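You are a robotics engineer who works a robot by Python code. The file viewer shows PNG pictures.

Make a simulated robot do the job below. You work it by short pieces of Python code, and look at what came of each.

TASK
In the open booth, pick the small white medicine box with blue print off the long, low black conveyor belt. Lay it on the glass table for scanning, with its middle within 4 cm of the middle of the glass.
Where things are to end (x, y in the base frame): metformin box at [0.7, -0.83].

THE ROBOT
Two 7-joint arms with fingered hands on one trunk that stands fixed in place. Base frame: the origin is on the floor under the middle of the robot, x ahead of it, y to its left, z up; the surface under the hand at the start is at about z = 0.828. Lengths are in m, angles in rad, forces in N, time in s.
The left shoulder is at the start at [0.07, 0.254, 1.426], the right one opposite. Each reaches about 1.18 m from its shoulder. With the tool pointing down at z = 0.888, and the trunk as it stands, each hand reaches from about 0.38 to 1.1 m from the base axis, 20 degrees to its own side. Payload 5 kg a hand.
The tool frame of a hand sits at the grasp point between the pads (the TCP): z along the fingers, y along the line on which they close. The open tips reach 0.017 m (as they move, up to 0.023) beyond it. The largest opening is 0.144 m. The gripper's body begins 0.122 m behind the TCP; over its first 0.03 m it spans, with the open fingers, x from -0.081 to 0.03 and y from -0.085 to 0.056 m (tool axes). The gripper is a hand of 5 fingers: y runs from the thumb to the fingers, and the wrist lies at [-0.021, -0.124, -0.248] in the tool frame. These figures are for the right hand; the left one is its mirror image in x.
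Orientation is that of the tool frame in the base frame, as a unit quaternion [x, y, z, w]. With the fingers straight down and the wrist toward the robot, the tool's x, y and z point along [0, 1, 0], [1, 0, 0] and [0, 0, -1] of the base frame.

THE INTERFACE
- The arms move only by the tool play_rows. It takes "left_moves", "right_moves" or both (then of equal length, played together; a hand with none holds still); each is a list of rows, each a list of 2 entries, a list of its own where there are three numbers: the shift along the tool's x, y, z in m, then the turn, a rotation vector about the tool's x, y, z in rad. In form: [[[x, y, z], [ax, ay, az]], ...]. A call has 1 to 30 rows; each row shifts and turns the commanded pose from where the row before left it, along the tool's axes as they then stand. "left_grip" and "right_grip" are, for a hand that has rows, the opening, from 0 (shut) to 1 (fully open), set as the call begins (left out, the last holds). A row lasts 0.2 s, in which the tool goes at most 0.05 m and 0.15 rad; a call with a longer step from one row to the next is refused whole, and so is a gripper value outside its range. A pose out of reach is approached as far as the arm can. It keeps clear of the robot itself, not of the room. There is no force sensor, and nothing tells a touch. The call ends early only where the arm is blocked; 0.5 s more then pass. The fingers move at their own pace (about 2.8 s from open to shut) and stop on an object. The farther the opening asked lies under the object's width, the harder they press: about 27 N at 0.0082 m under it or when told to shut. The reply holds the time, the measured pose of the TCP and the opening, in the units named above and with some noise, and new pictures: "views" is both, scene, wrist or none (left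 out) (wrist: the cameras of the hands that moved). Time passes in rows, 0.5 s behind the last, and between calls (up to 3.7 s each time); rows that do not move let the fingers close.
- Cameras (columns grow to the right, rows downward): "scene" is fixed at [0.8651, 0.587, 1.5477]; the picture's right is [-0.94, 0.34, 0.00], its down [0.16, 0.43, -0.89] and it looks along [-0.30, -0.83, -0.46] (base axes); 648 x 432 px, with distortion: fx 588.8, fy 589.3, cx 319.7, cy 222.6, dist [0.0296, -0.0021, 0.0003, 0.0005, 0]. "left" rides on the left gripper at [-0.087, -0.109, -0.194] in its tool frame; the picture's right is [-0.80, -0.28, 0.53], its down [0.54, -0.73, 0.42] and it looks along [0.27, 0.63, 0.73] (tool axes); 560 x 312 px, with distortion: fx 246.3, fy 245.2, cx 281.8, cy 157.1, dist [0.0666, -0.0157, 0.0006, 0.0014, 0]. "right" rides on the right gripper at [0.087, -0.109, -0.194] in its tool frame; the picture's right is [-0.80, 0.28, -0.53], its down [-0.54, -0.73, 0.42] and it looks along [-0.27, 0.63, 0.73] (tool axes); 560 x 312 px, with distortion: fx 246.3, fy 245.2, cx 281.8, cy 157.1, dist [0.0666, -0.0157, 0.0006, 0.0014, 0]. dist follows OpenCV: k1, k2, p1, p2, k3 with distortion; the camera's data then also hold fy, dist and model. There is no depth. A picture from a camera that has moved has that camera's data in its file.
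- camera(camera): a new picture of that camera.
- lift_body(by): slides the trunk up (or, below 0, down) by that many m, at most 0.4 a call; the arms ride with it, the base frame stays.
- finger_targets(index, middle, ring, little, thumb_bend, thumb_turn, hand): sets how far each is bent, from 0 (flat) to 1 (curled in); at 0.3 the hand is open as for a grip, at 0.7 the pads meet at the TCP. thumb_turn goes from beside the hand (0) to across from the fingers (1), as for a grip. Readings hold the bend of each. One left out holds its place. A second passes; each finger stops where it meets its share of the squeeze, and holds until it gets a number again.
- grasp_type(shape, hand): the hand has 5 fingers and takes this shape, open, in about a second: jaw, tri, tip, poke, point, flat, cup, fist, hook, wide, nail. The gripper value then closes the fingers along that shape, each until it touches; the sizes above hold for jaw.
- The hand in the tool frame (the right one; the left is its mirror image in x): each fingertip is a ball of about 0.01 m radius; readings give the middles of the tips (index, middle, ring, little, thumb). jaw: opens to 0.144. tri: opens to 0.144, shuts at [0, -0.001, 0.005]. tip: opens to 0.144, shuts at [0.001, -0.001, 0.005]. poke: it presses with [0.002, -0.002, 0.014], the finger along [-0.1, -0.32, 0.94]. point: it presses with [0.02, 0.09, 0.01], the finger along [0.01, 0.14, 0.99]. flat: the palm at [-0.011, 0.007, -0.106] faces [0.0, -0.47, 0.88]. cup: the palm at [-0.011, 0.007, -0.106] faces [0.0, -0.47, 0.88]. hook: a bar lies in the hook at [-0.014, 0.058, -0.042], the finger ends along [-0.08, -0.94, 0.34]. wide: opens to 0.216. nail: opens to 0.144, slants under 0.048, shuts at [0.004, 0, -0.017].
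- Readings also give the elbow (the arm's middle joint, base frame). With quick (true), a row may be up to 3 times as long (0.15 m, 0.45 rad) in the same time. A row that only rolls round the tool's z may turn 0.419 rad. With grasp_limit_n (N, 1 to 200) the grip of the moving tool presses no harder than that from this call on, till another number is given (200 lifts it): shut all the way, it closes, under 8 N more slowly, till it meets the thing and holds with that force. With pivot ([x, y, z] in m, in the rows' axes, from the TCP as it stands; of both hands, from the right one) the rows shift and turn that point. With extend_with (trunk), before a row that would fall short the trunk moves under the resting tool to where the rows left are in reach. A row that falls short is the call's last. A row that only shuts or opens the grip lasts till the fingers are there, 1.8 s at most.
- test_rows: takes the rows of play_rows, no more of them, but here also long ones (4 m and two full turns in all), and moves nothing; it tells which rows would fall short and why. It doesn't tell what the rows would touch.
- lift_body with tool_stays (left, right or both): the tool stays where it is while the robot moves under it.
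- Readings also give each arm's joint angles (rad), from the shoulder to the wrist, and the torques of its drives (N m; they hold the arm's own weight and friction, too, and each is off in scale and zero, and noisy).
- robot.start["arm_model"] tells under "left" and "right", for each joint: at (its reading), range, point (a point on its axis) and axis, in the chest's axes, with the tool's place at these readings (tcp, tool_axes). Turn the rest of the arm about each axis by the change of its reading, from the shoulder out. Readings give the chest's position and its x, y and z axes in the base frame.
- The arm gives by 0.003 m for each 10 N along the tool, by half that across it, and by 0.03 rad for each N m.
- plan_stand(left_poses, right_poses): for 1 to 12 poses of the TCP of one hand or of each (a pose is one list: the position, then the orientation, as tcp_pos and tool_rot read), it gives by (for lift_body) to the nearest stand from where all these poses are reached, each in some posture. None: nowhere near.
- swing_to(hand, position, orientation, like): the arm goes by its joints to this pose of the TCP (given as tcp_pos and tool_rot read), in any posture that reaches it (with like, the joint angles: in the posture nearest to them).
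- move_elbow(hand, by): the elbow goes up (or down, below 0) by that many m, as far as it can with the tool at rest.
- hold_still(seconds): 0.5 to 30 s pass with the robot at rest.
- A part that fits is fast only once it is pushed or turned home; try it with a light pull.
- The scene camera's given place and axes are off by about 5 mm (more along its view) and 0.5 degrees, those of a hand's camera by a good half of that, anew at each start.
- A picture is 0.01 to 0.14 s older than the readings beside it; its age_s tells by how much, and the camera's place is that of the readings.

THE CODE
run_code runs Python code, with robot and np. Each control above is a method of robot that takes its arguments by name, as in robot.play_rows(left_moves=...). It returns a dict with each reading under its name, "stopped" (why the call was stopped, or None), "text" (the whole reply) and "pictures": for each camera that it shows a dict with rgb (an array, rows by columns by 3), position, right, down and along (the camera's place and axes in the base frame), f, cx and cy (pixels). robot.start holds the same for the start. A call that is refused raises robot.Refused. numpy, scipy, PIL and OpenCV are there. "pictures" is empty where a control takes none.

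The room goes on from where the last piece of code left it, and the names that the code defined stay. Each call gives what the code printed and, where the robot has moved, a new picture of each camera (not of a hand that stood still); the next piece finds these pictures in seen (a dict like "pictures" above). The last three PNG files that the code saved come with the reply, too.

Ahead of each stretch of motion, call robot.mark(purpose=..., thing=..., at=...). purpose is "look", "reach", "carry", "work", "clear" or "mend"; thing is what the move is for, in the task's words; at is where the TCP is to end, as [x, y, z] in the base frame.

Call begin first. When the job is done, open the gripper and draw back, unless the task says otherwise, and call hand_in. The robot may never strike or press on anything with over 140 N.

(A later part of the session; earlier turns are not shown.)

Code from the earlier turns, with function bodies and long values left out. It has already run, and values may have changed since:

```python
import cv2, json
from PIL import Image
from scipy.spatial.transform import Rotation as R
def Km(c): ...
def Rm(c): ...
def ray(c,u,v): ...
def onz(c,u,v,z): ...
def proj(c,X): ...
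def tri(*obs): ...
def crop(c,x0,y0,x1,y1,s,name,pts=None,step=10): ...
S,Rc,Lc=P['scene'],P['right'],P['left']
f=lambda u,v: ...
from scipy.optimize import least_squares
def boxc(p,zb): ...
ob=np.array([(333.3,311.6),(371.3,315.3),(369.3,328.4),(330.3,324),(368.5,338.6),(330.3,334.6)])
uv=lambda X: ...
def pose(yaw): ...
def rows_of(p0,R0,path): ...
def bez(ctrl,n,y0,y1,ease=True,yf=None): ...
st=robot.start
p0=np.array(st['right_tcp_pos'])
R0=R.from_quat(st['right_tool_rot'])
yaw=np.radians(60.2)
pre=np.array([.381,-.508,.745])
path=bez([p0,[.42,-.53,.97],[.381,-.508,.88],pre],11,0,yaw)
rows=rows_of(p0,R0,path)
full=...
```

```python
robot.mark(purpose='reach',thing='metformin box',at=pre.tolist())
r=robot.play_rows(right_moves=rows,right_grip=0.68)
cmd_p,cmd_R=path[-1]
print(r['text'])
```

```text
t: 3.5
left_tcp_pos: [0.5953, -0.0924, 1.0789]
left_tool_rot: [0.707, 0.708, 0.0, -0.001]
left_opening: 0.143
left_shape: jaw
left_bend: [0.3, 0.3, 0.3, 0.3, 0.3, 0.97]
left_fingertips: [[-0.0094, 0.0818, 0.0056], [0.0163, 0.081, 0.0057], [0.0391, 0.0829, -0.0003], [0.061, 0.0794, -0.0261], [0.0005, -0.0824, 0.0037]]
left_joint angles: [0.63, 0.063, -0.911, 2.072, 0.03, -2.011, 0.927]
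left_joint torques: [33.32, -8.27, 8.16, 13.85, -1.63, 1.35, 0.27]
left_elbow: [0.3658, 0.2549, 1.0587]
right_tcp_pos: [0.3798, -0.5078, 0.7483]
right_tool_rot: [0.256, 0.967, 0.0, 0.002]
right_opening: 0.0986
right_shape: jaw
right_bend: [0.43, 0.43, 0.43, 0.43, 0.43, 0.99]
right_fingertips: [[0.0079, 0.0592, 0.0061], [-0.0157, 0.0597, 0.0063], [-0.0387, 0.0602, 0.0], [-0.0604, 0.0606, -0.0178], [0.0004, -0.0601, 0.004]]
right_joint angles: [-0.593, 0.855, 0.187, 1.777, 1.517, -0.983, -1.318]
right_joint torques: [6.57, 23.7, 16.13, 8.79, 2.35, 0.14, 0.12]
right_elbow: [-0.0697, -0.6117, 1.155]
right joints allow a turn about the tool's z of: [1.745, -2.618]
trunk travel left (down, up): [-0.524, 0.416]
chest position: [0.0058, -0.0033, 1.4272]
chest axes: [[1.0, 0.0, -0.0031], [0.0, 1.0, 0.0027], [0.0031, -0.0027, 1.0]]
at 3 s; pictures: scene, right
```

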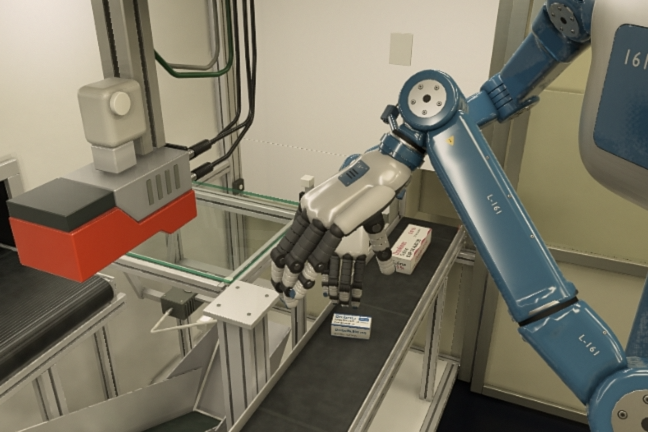

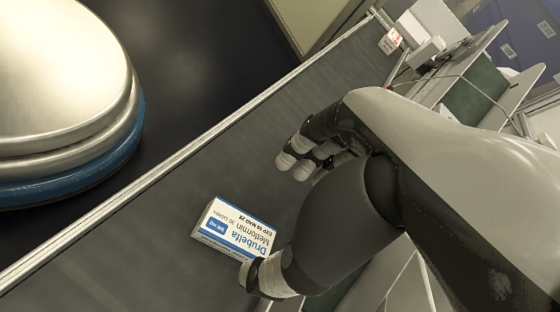

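```python
R1=seen['right'];S1=seen['scene']
pp=proj(R1,boxc([.381,-.508,-.5195,.096,.053,.032],.62));print(pp)
crop(R1,180,185,290,280,12,'a.png',pts=pp)
tips=cmd_R.apply(np.array(r['right_fingertips']))+r['right_tcp_pos']
crop(S1,305,245,400,350,10,'b.png',pts=proj(S1,tips))
```

```text
[[262.8597 270.153 ]
 [191.5774 233.4751]
 [214.033  193.8391]
 [276.0258 229.6188]
 [205.8703 201.3985]
 [264.4873 234.2808]]
at 3 s; pictures: a.png, b.png
```

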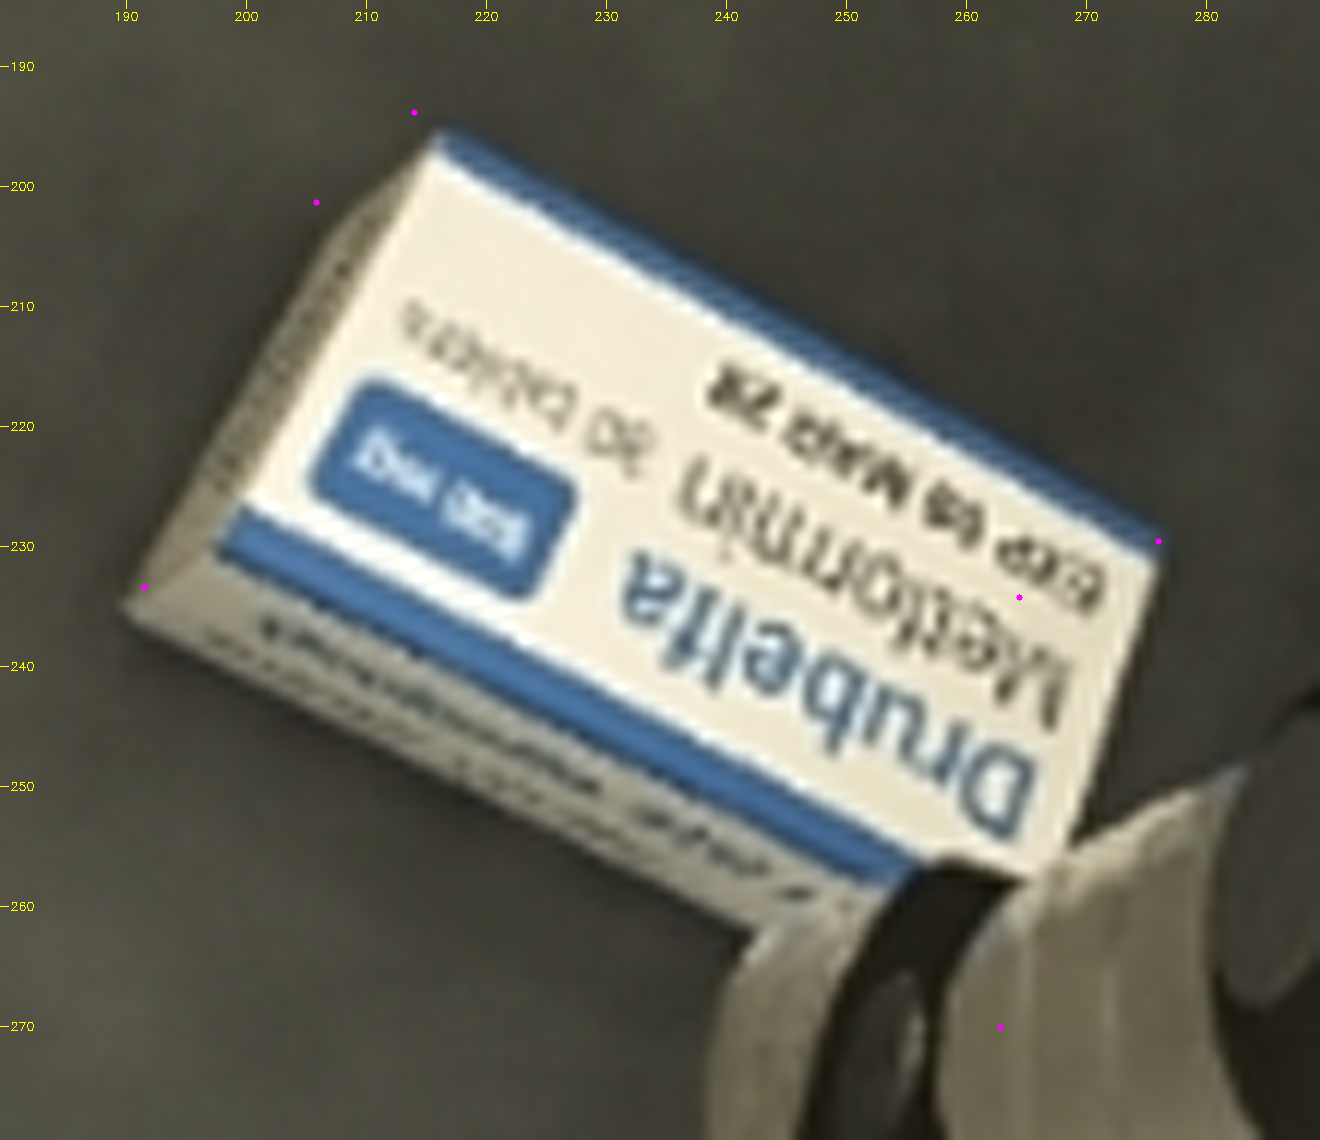

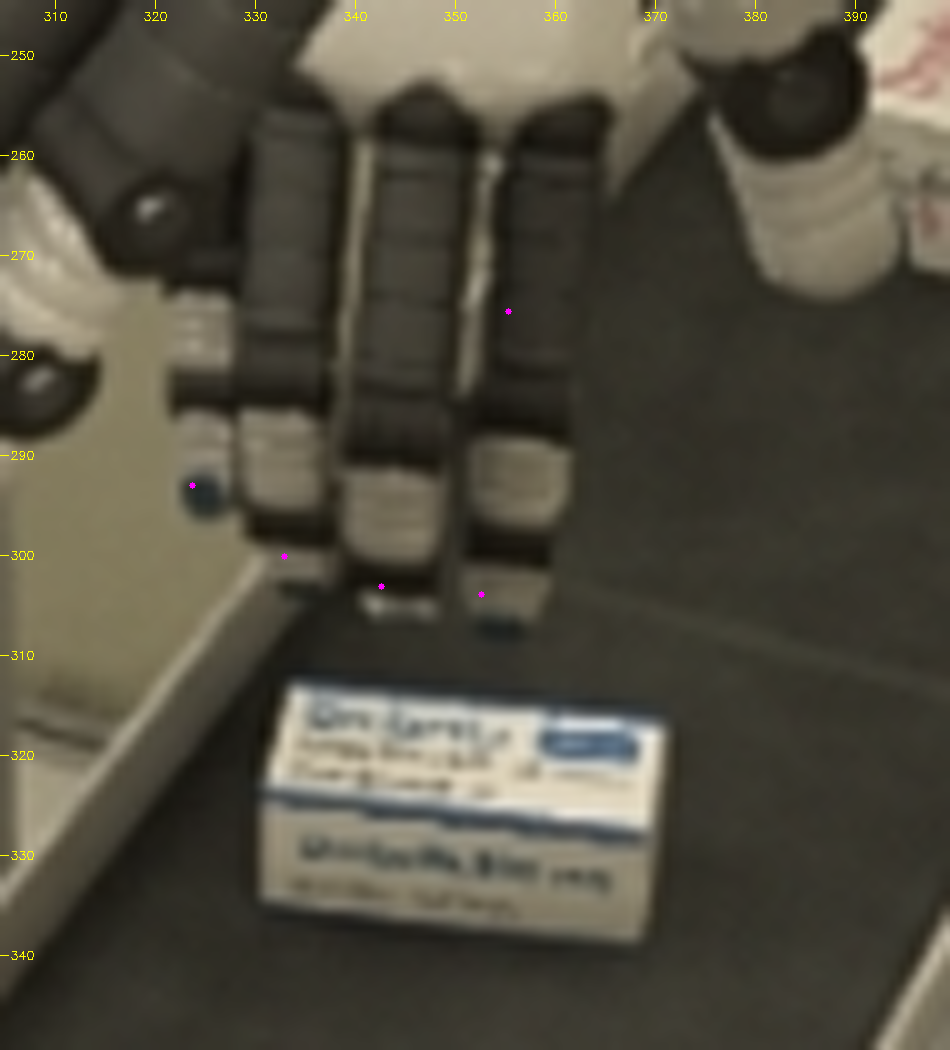

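```python
def adj(c,d):
    c=dict(c);M=Rm(c);c['position']=c['position']+M@d[:3];M2=M@R.from_rotvec(d[3:]).as_matrix()
    c['right'],c['down'],c['along']=M2.T;return c
def box8(p):
    x,y,zb,a,L,W,H=p;B=boxc([x,y,a,L,W,H],zb);T=B[:4];return np.r_[T,T-[0,0,H]]
scr={'S':[f(656,916),f(747,942),f(800,887),f(713,862)],'R':[f(483,372),f(335,377),f(363,498),f(514,479)],'L':[f(1572,236),f(1551,357)]}
def res(x):
    B=box8(x[:7]);s=adj(S,x[7:13]);r0=adj(Rc,x[13:19]);r1=adj(R1,x[13:19]);l=adj(Lc,x[19:25]);sc=x[25:37].reshape(4,3)
    e=[(proj(s,B[[0,1,2,3,6,7]])-ob).ravel()/.6,
       (proj(r1,B[[1,2,3,5,6]])-[(197.3,231),(216.3,194.6),(277,229.3),(189.5,235),(208,202.5)]).ravel()/.7,
       (proj(r0,B[3])-[78.3,309.5]).ravel()/1.,
       (proj(s,sc)-scr['S']).ravel()/.4,(proj(r0,sc)-scr['R']).ravel()/.5,(proj(l,sc[:2])-scr['L']).ravel()/.5,
       x[7:10]/[.004,.004,.008],x[10:13]/.007,x[13:16]/.0025,x[16:19]/.004,x[19:22]/.0025,x[22:25]/.004]
    return np.concatenate(e)
x0=np.r_[.381,-.508,.62,-.52,.096,.053,.032,np.zeros(18),.7185,-.438,.827,.667,-.387,.827,.614,-.439,.827,.665,-.49,.827]
o=least_squares(res,x0);cov=np.linalg.inv(o.jac.T@o.jac)
print(o.x[:7],np.degrees(o.x[3]),np.sqrt(np.diag(cov))[:7],o.cost);print(o.x[7:25].reshape(3,6));print(o.x[25:].reshape(4,3))
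Sa=adj(S,o.x[7:13]);Ra=adj(Rc,o.x[13:19]);dR=o.x[13:19]
print('glass corner',tri((Sa,230,280),(Ra,187,163.5)))
for z in (.82,.828,.836):
    print(z,'R',[uv(onz(Ra,*f(*p),z))[:2] for p in [(563,492),(1256,858),(845,450),(680,915),(1180,715),(1190,930)]])
    print(z,'S',[uv(onz(Sa,*p,z))[:2] for p in [(230,280),(126,251.5),(286,228),(192,179.5),(298,202)]])
```

```text
[ 0.3861 -0.5071  0.6149 -0.5148  0.096   0.0489  0.0329] -29.49649481898201 [0.0016 0.0015 0.0037 0.0089 0.0009 0.0009 0.0013] 5.354605118622891
[[-0.0018 -0.0004 -0.0034 -0.0032 -0.0019  0.0001]
 [-0.0002  0.0009 -0.0017 -0.0005 -0.0002  0.0006]
 [ 0.0006  0.0018 -0.     -0.002   0.0005  0.0018]]
[[ 0.7207 -0.4387  0.8218]
 [ 0.6685 -0.3868  0.822 ]
 [ 0.6169 -0.4384  0.8216]
 [ 0.6685 -0.4905  0.8222]]
glass corner (array([ 0.6772, -0.5171,  0.8253]), [0.0014, 0.0014])
0.82 R [array([0.8455, 0.1143]), array([ 1.3288, -0.3105]), array([1.071 , 0.1154]), array([ 0.844 , -0.1291]), array([ 1.3239, -0.1864]), array([ 1.2101, -0.3115])]
0.82 S [array([0.8509, 0.1062]), array([1.1492, 0.1052]), array([ 0.8525, -0.1655]), array([ 1.2652, -0.3241]), array([ 0.8949, -0.3189])]
0.828 R [array([0.8426, 0.1112]), array([ 1.317 , -0.3057]), array([1.064 , 0.1123]), array([ 0.8412, -0.1277]), array([ 1.3122, -0.1839]), array([ 1.2005, -0.3067])]
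0.828 S [array([0.8438, 0.1164]), array([1.1387, 0.1154]), array([ 0.8453, -0.1524]), array([ 1.2535, -0.3093]), array([ 0.8872, -0.3041])]
0.836 R [array([0.8398, 0.1081]), array([ 1.3052, -0.3009]), array([1.057 , 0.1092]), array([ 0.8384, -0.1263]), array([ 1.3005, -0.1814]), array([ 1.1909, -0.3019])]
0.836 S [array([0.8366, 0.1265]), array([1.1283, 0.1255]), array([ 0.8381, -0.1392]), array([ 1.2418, -0.2944]), array([ 0.8796, -0.2893])]
at 3 s; pictures: none, as the robot has not moved
```

```python
g=np.array([.386,-.507,.639]);gy=np.radians(60.5)
pm=np.array(r['right_tcp_pos'])
path=[(pm+(g-pm)*np.array([min(1,a*1.6),min(1,a*1.6),a]),pose(yaw+(gy-yaw)*a)) for a in (.2,.5,.77,.93,1.)]
robot.mark(purpose='reach',thing='metformin box',at=g.tolist())
r=robot.play_rows(right_moves=rows_of(pm,cmd_R,path));cmd_R=path[-1][1]
print(r['stopped'],r['right_tcp_pos'],r['right_tool_rot'],r['right_joint torques'])
if r['stopped'] is None and np.linalg.norm(np.array(r['right_tcp_pos'])-g)<.006:
    r=robot.play_rows(right_moves=[[[0,0,0],[0,0,0]]],right_grip=0,grasp_limit_n=12)
    print({k:v for k,v in r.items() if k.startswith('right') or k in('t','stopped')})
```

```text
None [0.3854, -0.5058, 0.635] [0.256, 0.967, 0.001, 0.001] [7.86, 24.63, 13.58, 9.79, 2.4, -0.41, 0.14]
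{'stopped': None, 't': 7.4, 'right_tcp_pos': [0.3853, -0.5061, 0.6353], 'right_tool_rot': [0.256, 0.967, 0.0, 0.002], 'right_opening': 0.0438, 'right_shape': 'jaw', 'right_bend': [0.6, 0.6, 0.61, 0.46, 0.56, 1.0], 'right_fingertips': [[0.0082, 0.0275, 0.0047], [-0.0142, 0.0279, 0.0049], [-0.0383, 0.0279, 0.0006], [-0.0592, 0.055, -0.0165], [0.001, -0.036, 0.0042]], 'right_joint angles': [-0.417, 0.742, 0.028, 1.506, 1.497, -0.949, -1.508], 'right_joint torques': [8.33, 24.33, 14.79, 9.35, 2.34, -0.29, 0.11], 'right_elbow': [-0.0384, -0.5705, 1.0941], "right joints allow a turn about the tool's z of": [1.571, -3.491]}
at 7 s; pictures: scene, right
```

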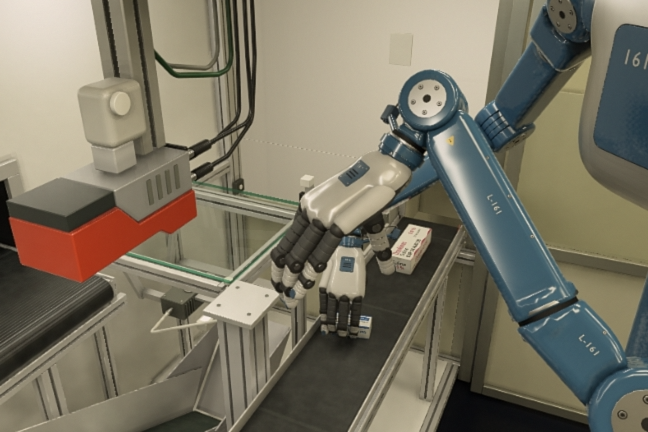

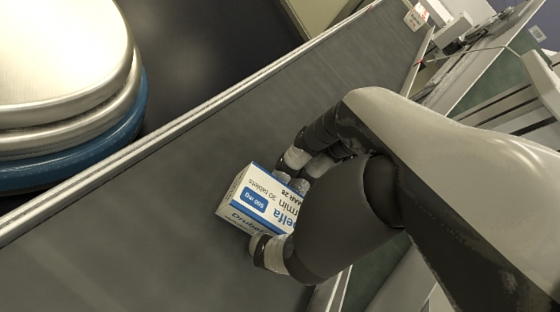

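```python
R2=adj(seen['right'],dR);S2=seen['scene']
B=box8(o.x[:7])
crop(R2,200,135,330,285,8,'a.png',pts=proj(R2,B))
crop(S2,305,275,390,355,12,'b.png',pts=proj(Sa,B))
print(proj(R2,B))
pg=np.array(r['right_tcp_pos'])
ye=np.radians(-15)
for ye in np.radians([0,-15,-30]):
    tp=np.array([.7,-.83,.885])
    path=bez([pg,pg+[0,0,.22],pg+[-.01,.01,.36],[.55,-.675,.99],[.7,-.83,.99],tp],20,gy,ye,yf=lambda a:np.clip((a-.12)/.8,0,1))
    rows=rows_of(pg,cmd_R,path+[(np.array([.7,-.83,.845]),pose(ye))])
    print(np.degrees(ye),robot.test_rows(right_moves=rows)['text'])
for (p,Q),(a,b) in zip(path,rows): print(uv(p),round(np.linalg.norm(a),3),round(np.linalg.norm(b),3))
```

```text
[[319.3662 256.7588]
 [228.2903 204.4051]
 [250.4513 159.6092]
 [327.9616 209.6634]
 [297.9714 260.9452]
 [214.2386 214.866 ]
 [236.1591 172.8906]
 [308.2612 217.3737]]
0.0 every row is in reach
right fingertips at the last pose, as now bent (base frame): [[0.728, -0.822, 0.841], [0.727, -0.845, 0.842], [0.726, -0.869, 0.847], [0.754, -0.889, 0.863], [0.663, -0.829, 0.843]]
-14.999999999999998 every row is in reach
right fingertips at the last pose, as now bent (base frame): [[0.729, -0.83, 0.841], [0.723, -0.852, 0.842], [0.716, -0.875, 0.847], [0.737, -0.901, 0.863], [0.665, -0.82, 0.843]]
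-29.999999999999996 every row is in reach
right fingertips at the last pose, as now bent (base frame): [[0.728, -0.837, 0.841], [0.717, -0.857, 0.842], [0.704, -0.877, 0.847], [0.718, -0.909, 0.863], [0.669, -0.811, 0.843]]
[ 0.6303 -0.0854  0.653 ] 0.018 0.0
[ 0.6303 -0.0854  0.6846] 0.032 0.0
[ 0.6309 -0.0854  0.724 ] 0.039 0.003
[ 0.6332 -0.0855  0.7633] 0.039 0.107
[ 0.6386 -0.0856  0.8024] 0.039 0.107
[ 0.6489 -0.0857  0.8404] 0.039 0.107
[ 0.6661 -0.0859  0.8758] 0.039 0.107
[ 0.6909 -0.0863  0.9063] 0.039 0.107
[ 0.7221 -0.0867  0.9302] 0.039 0.107
[ 0.7575 -0.0872  0.9474] 0.039 0.107
[ 0.7952 -0.0877  0.9591] 0.039 0.107
[ 0.8339 -0.0883  0.9663] 0.039 0.107
[ 0.8731 -0.0888  0.9698] 0.039 0.107
[ 0.9125 -0.0894  0.9701] 0.039 0.107
[ 0.9518 -0.0899  0.9671] 0.039 0.107
[ 0.9906 -0.0905  0.9604] 0.039 0.107
[ 1.0282 -0.0911  0.9486] 0.039 0.107
[ 1.0618 -0.0916  0.9283] 0.039 0.082
[ 1.0792 -0.0919  0.9025] 0.031 0.0
[ 1.0819 -0.0919  0.885 ] 0.018 0.0
at 7 s; pictures: scene, a.png, b.png
```

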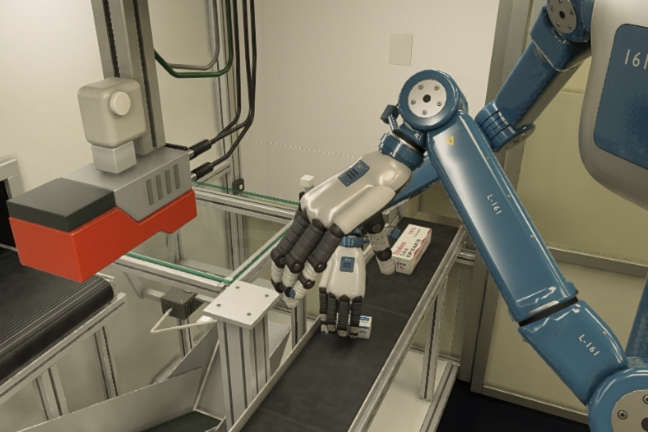

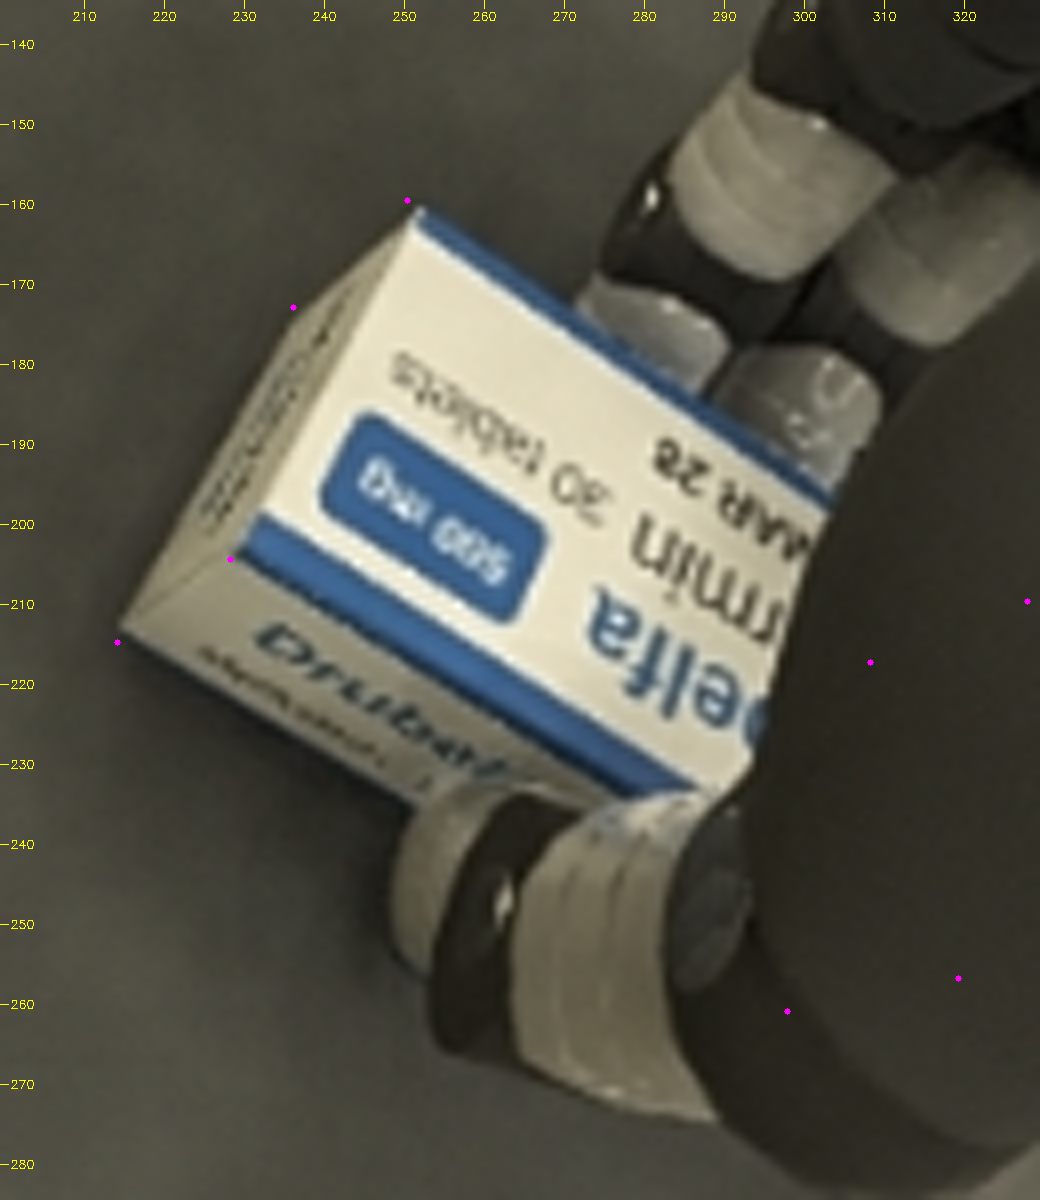

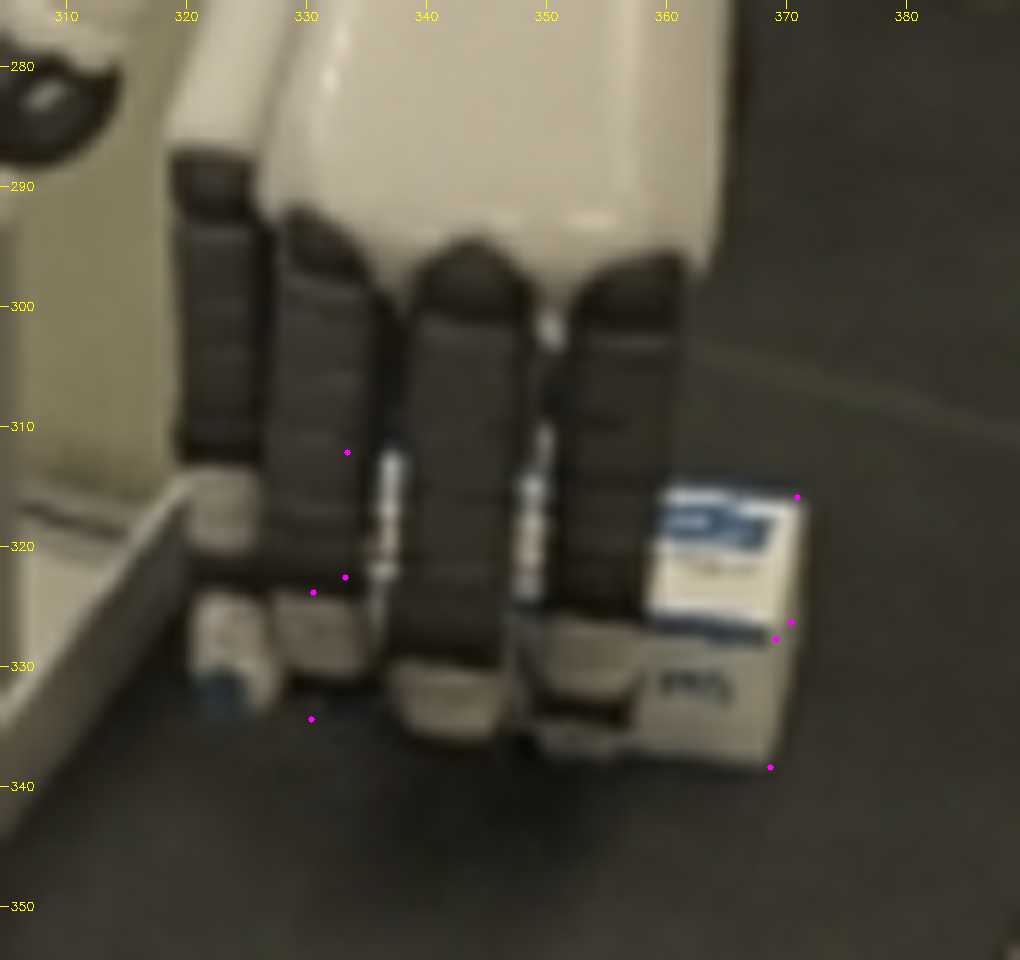

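```python
ye=np.radians(-15)
tp=np.array([.701,-.831,.885])
path=bez([pg,pg+[0,0,.22],pg+[-.01,.01,.36],[.55,-.675,.99],[.701,-.831,.99],tp],19,gy,ye,yf=lambda a:np.clip((a-.12)/.8,0,1))
rows=rows_of(pg,cmd_R,path)
print(max(np.linalg.norm(a) for a,b in rows),max(np.linalg.norm(b) for a,b in rows))
robot.mark(purpose='carry',thing='metformin box',at=[.701,-.831,.847])
r=robot.play_rows(right_moves=rows);cmd_R=path[-1][1]
print({k:v for k,v in r.items() if k.startswith('right') or k in('t','stopped')})
```

```text
0.041741908118723574 0.09412311323255172
{'stopped': None, 't': 12.6, 'right_tcp_pos': [0.7011, -0.833, 0.8862], 'right_tool_rot': [0.794, 0.608, 0.002, -0.002], 'right_opening': 0.0196, 'right_shape': 'jaw', 'right_bend': [0.66, 0.67, 0.66, 0.47, 0.64, 1.0], 'right_fingertips': [[0.0084, 0.0167, 0.0054], [-0.0151, 0.016, 0.006], [-0.0387, 0.0163, -0.0002], [-0.0601, 0.052, -0.0145], [0.0005, -0.0221, 0.0037]], 'right_joint angles': [0.286, 1.002, -0.117, 1.084, 1.063, -0.845, -0.108], 'right_joint torques': [28.16, 38.64, 17.15, 8.07, 0.67, 1.7, 0.14], 'right_elbow': [0.1761, -0.6433, 1.1921], "right joints allow a turn about the tool's z of": [2.094, -0.698]}
at 13 s; pictures: scene, right
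```

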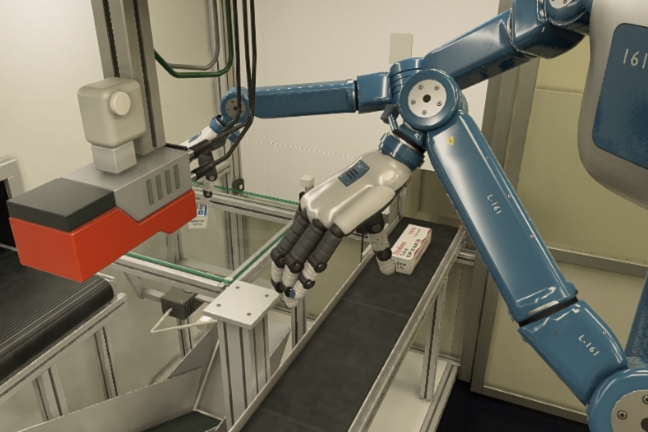

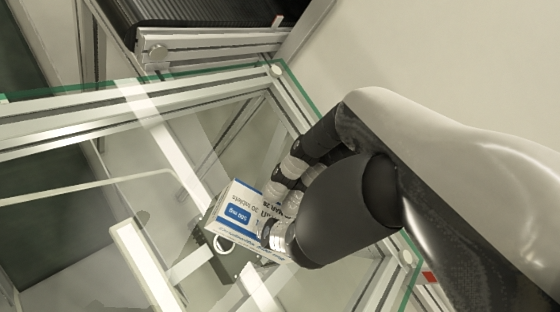

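```python
R3=adj(seen['right'],dR);S3=seen['scene']
crop(R3,190,150,320,280,9,'a.png')
crop(S3,175,165,235,245,14,'b.png',step=5)
Image.fromarray(seen['right']['rgb']).resize((1680,936),Image.LANCZOS).save('c.png')
```

```text
at 13 s; pictures: a.png, b.png, c.png
```

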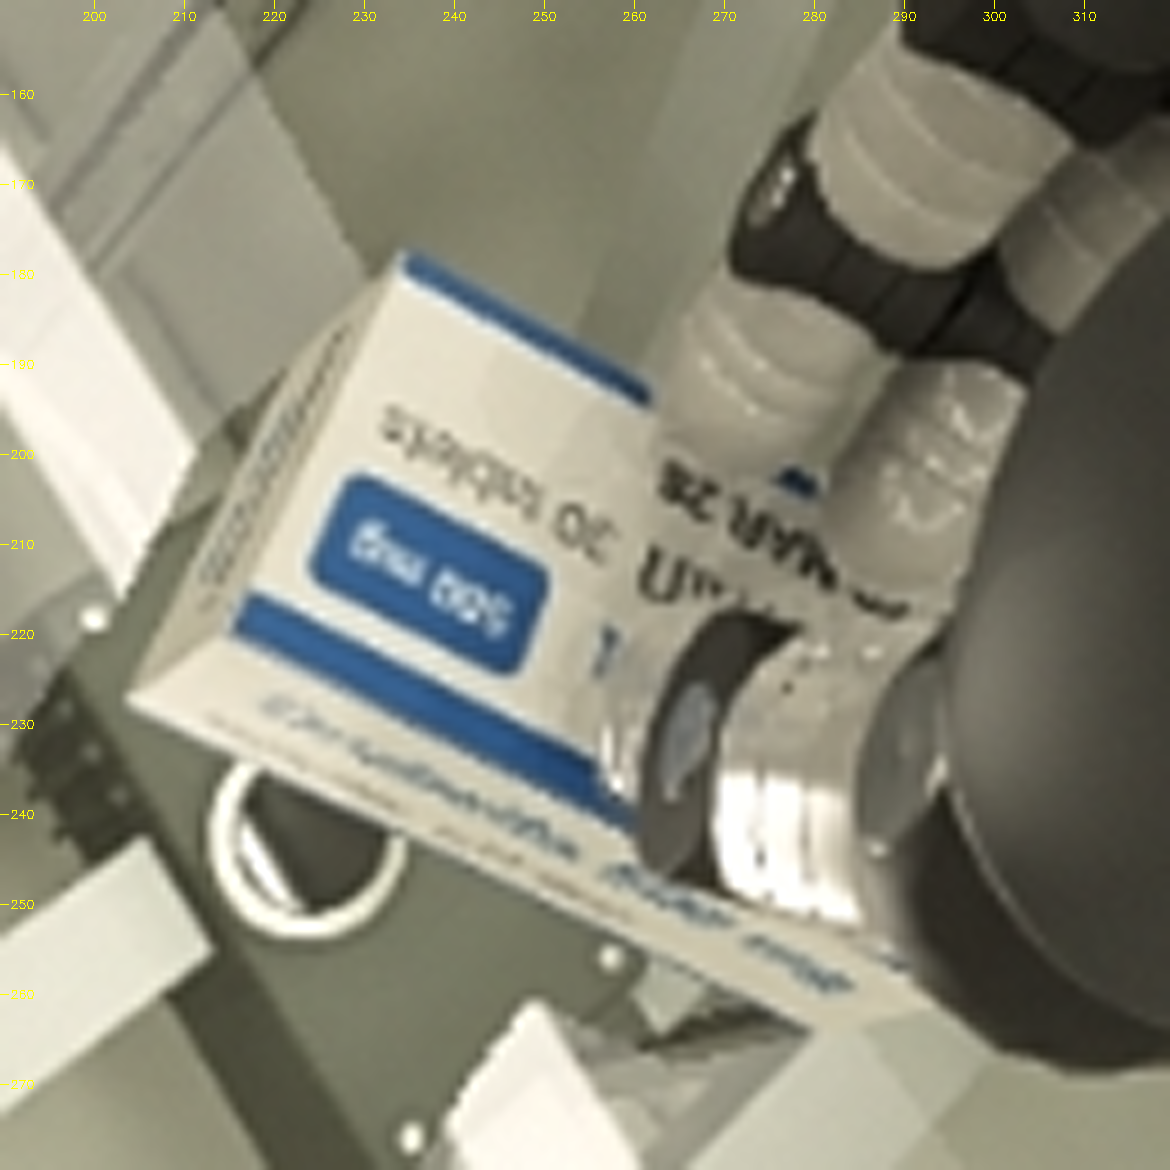

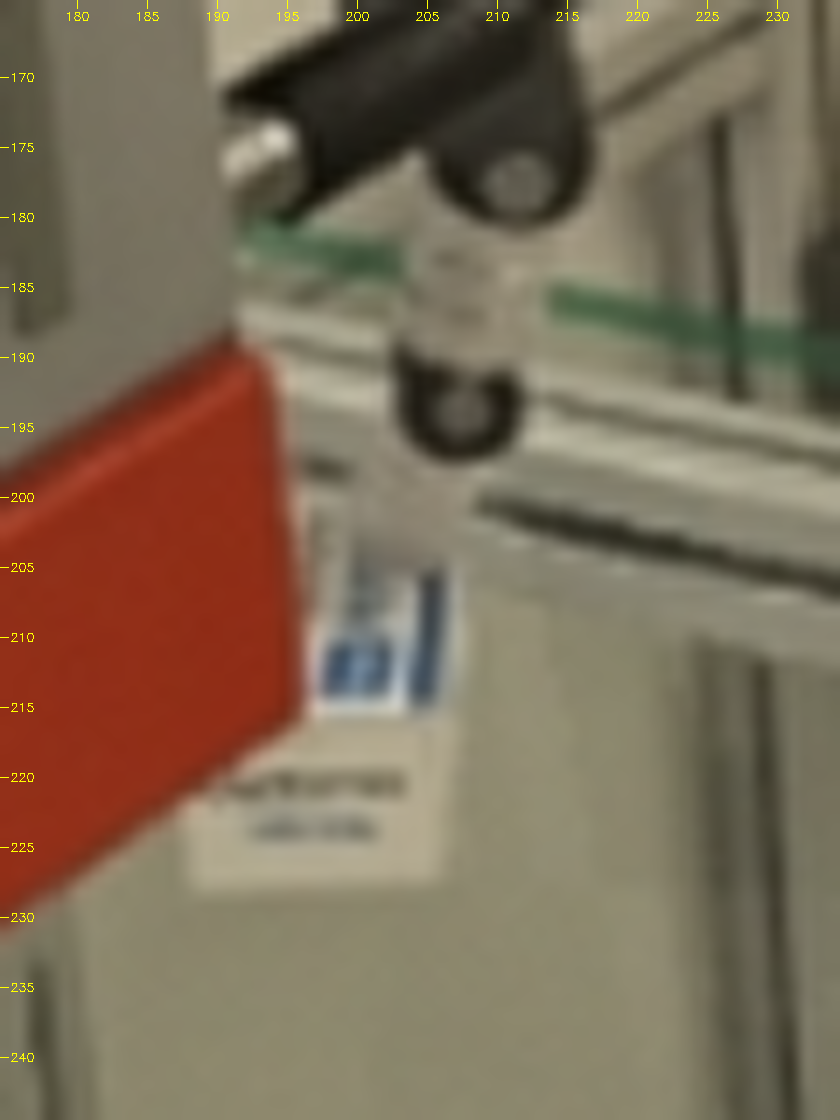

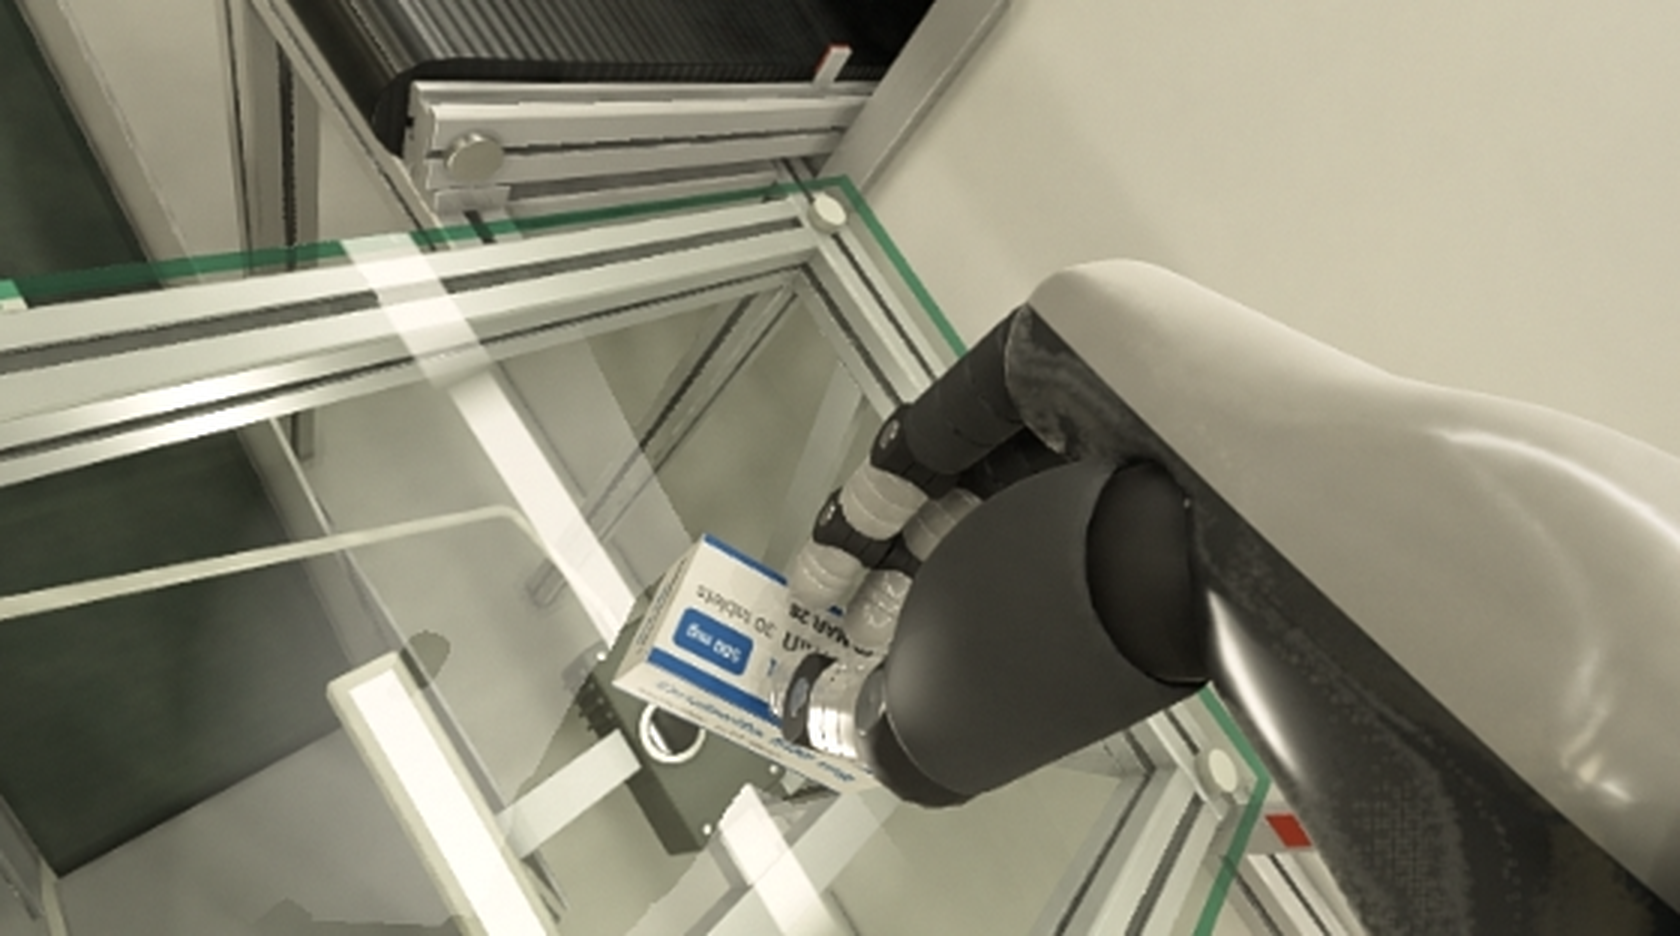

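```python
def box6(p,dims=(.096,.048,.032)):
    L,W,H=dims
    loc=np.array([[L/2,-W/2,H/2],[-L/2,-W/2,H/2],[-L/2,W/2,H/2],[L/2,W/2,H/2],[L/2,-W/2,-H/2],[-L/2,-W/2,-H/2],[-L/2,W/2,-H/2],[L/2,W/2,-H/2]])
    return R.from_euler('ZYX',p[3:6]).apply(loc)+p[:3]
def res2(p):
    B=box6(p)
    return np.r_[(proj(R3,B[[1,2,5]])-[(215,220.3),(234.7,176.8),(203.5,227.3)]).ravel()/.6,(proj(Sa,B[[1,5,6]])-[(207.3,215.5),(206,227.3),(188,228.3)]).ravel()/.7,
      (proj(R3,B[6])-[224,186]).ravel()/3]
o2=least_squares(res2,[.7,-.83,.845,np.radians(-105),0,0]);print(o2.x[:3],np.degrees(o2.x[3:]),o2.cost);print(box6(o2.x))
print('far glass corner',tri((Ra,*f(1256,858)),(R3,*f(1271,778))),'pad',tri((Ra,*f(1220,848)),(R3,*f(1220,772))))
print([uv(onz(R3,*f(*p),.828)) for p in [(846,176),(1271,778),(100,266),(1215,930)]])
c1=robot.camera(camera='right');print(c1['text'])
crop(c1['pictures']['right'],190,150,320,280,9,'a.png',pts=proj(R3,box6(o2.x)))
print(seen['right']['age_s'],seen['right']['position'])
```

```text
[ 0.6981 -0.8346  0.8446] [-101.8188    1.8933    0.8913] 11.993968321661582
[[ 0.6644 -0.8771  0.8586]
 [ 0.6841 -0.7832  0.8618]
 [ 0.731  -0.7931  0.8626]
 [ 0.7114 -0.887   0.8594]
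 [ 0.6651 -0.8762  0.8267]
 [ 0.6848 -0.7823  0.8298]
 [ 0.7317 -0.7921  0.8306]
 [ 0.7121 -0.8861  0.8274]]
far glass corner (array([ 0.7115, -1.1391,  0.8332]), [0.0004, 0.0004]) pad (array([ 0.7134, -1.1228,  0.8144]), [0.0007, 0.0007])
[array([1.3143, 0.1118, 0.828 ]), array([ 1.3153, -0.3067,  0.828 ]), array([0.9803, 0.1136, 0.828 ]), array([ 1.2112, -0.3091,  0.828 ])]
taken
0.027 [ 0.6185 -0.7224  1.0805]
at 13 s; pictures: a.png
```

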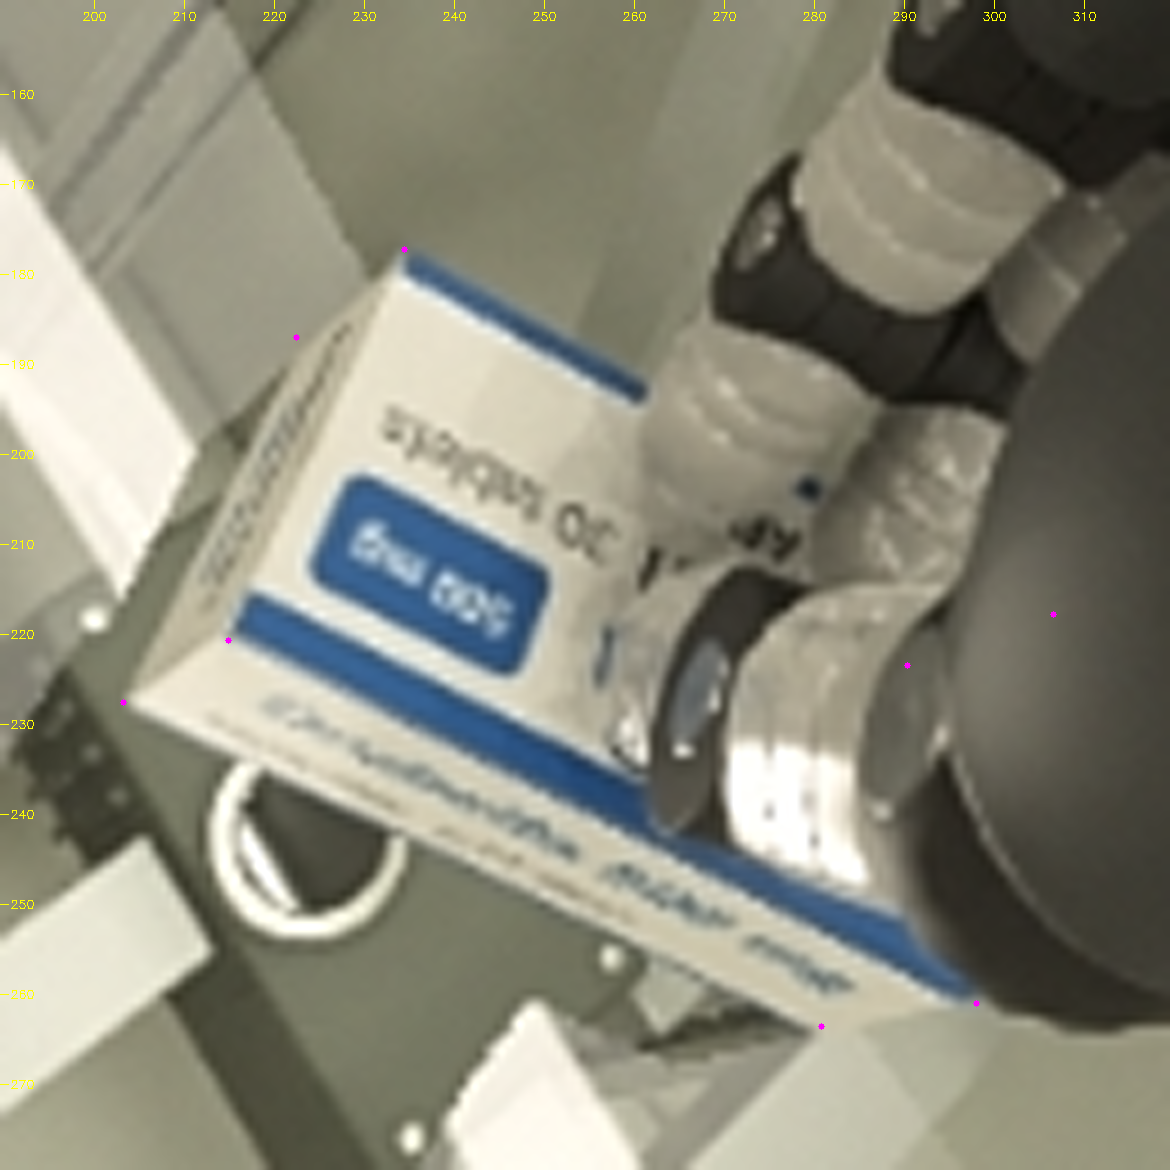

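```python
pc=np.array([.701,-.832,.886]);pe=np.array([.61,-.73,1.04])
path=bez([pc,pc+[0,0,.11],pe],8,ye,ye)
robot.mark(purpose='clear',thing='metformin box',at=pe.tolist())
r=robot.play_rows(right_moves=rows_of(pc,cmd_R,path),right_grip=1.0)
print({k:v for k,v in r.items() if k.startswith('right') or k in('t','stopped')})
```

```text
{'stopped': None, 't': 15.9, 'right_tcp_pos': [0.6084, -0.731, 1.0403], 'right_tool_rot': [0.795, 0.607, 0.003, -0.001], 'right_opening': 0.1435, 'right_shape': 'jaw', 'right_bend': [0.3, 0.3, 0.3, 0.33, 0.31, 0.97], 'right_fingertips': [[0.0085, 0.0813, 0.0051], [-0.0158, 0.0824, 0.0057], [-0.0388, 0.0822, -0.0002], [-0.0599, 0.0747, -0.0242], [0.0001, -0.0828, 0.0032]], 'right_joint angles': [-0.337, 1.183, 0.398, 1.751, 1.021, -1.045, 0.332], 'right_joint torques': [19.39, 37.55, 22.56, 5.83, -0.11, 1.72, 0.22], 'right_elbow': [0.0461, -0.6933, 1.2596], "right joints allow a turn about the tool's z of": [2.618, -3.142]}
at 16 s; pictures: scene, right
```

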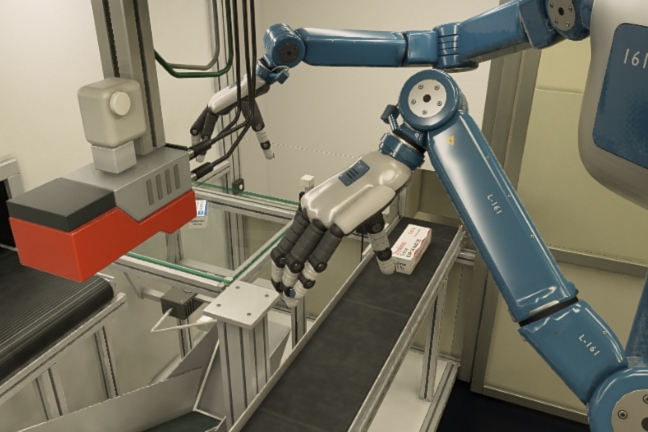

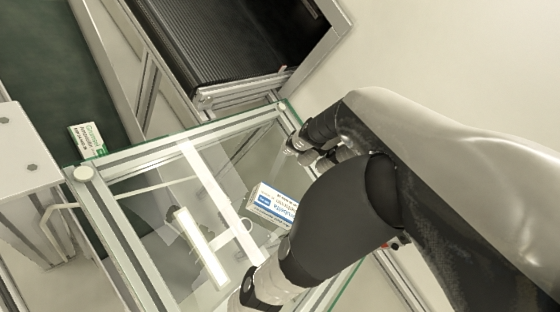

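```python
R4=adj(seen['right'],dR);S4=seen['scene']
crop(R4,225,165,315,245,12,'a.png',pts=proj(R4,box6(o2.x)))
crop(S4,175,185,235,245,14,'b.png',pts=proj(Sa,box6(o2.x)),step=5)
c_a=onz(R4,63,167.5,.828);c_b=onz(R3,*f(1271,778),.828);c_a0=onz(Ra,*f(563,492),.828)
mid=(c_a0+c_b)/2;print('glass middle',mid,'box',o2.x[:3],np.linalg.norm(mid[:2]-o2.x[:2]),np.linalg.norm(o2.x[:2]-[.7,-.83]))
Image.fromarray(np.hstack([cv2.resize(c['rgb'][210:290,375:450],None,fx=6,fy=6) for c in (S,S4)])).save('c.png')
```

```text
glass middle [ 0.6938 -0.8321  0.828 ] box [ 0.6981 -0.8346  0.8446] 0.004984777324458291 0.005014958494714298
at 16 s; pictures: a.png, b.png, c.png
```

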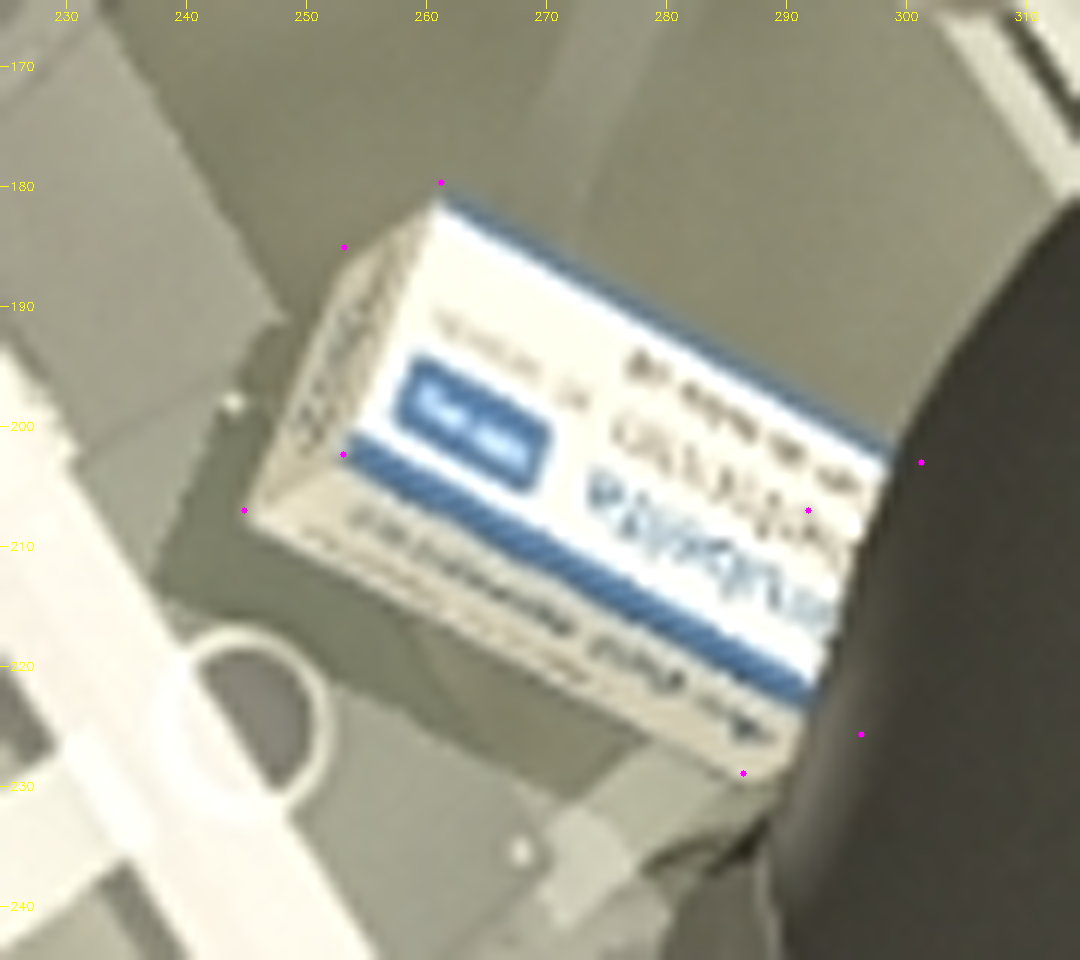

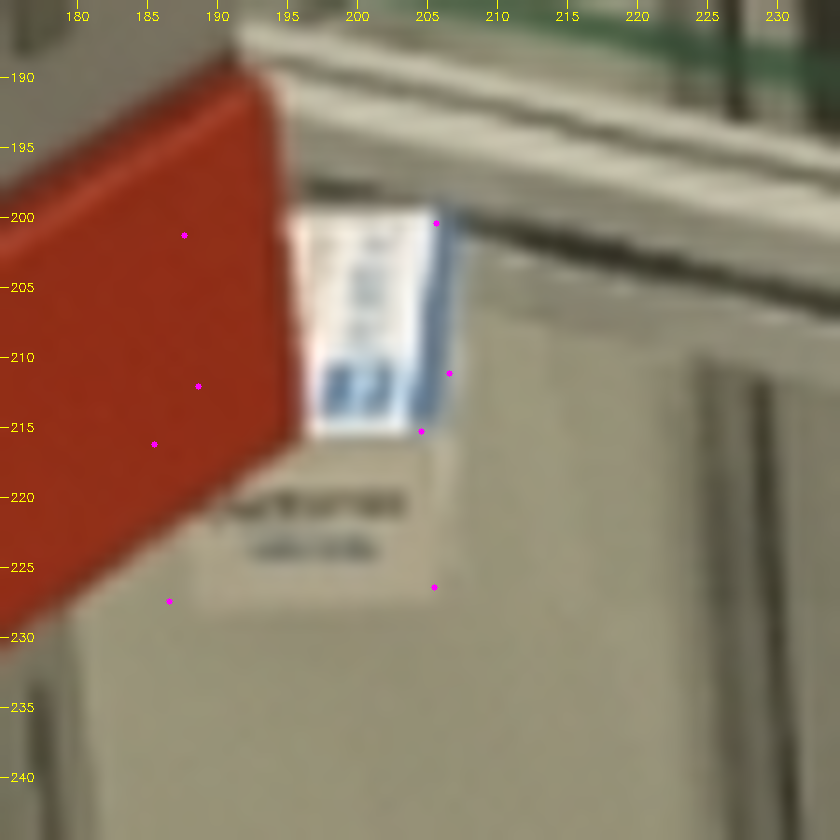

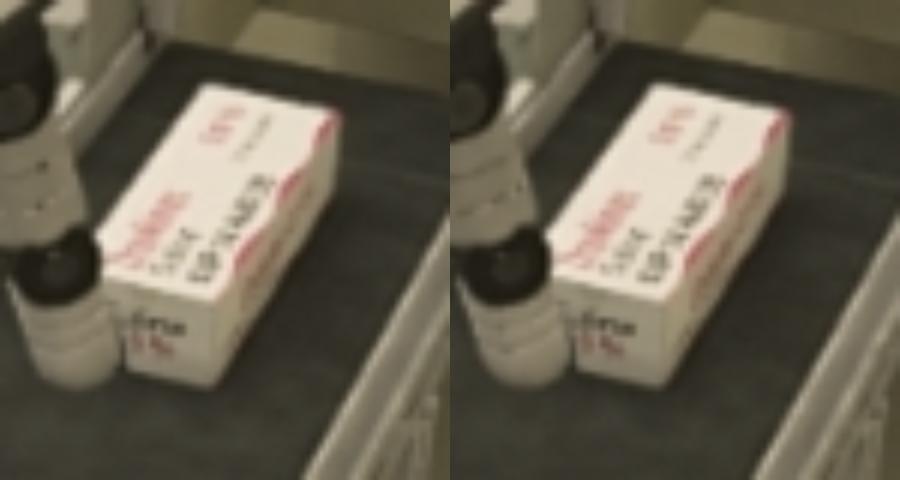

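Request:
hand_in()

```text
Handed in.
```

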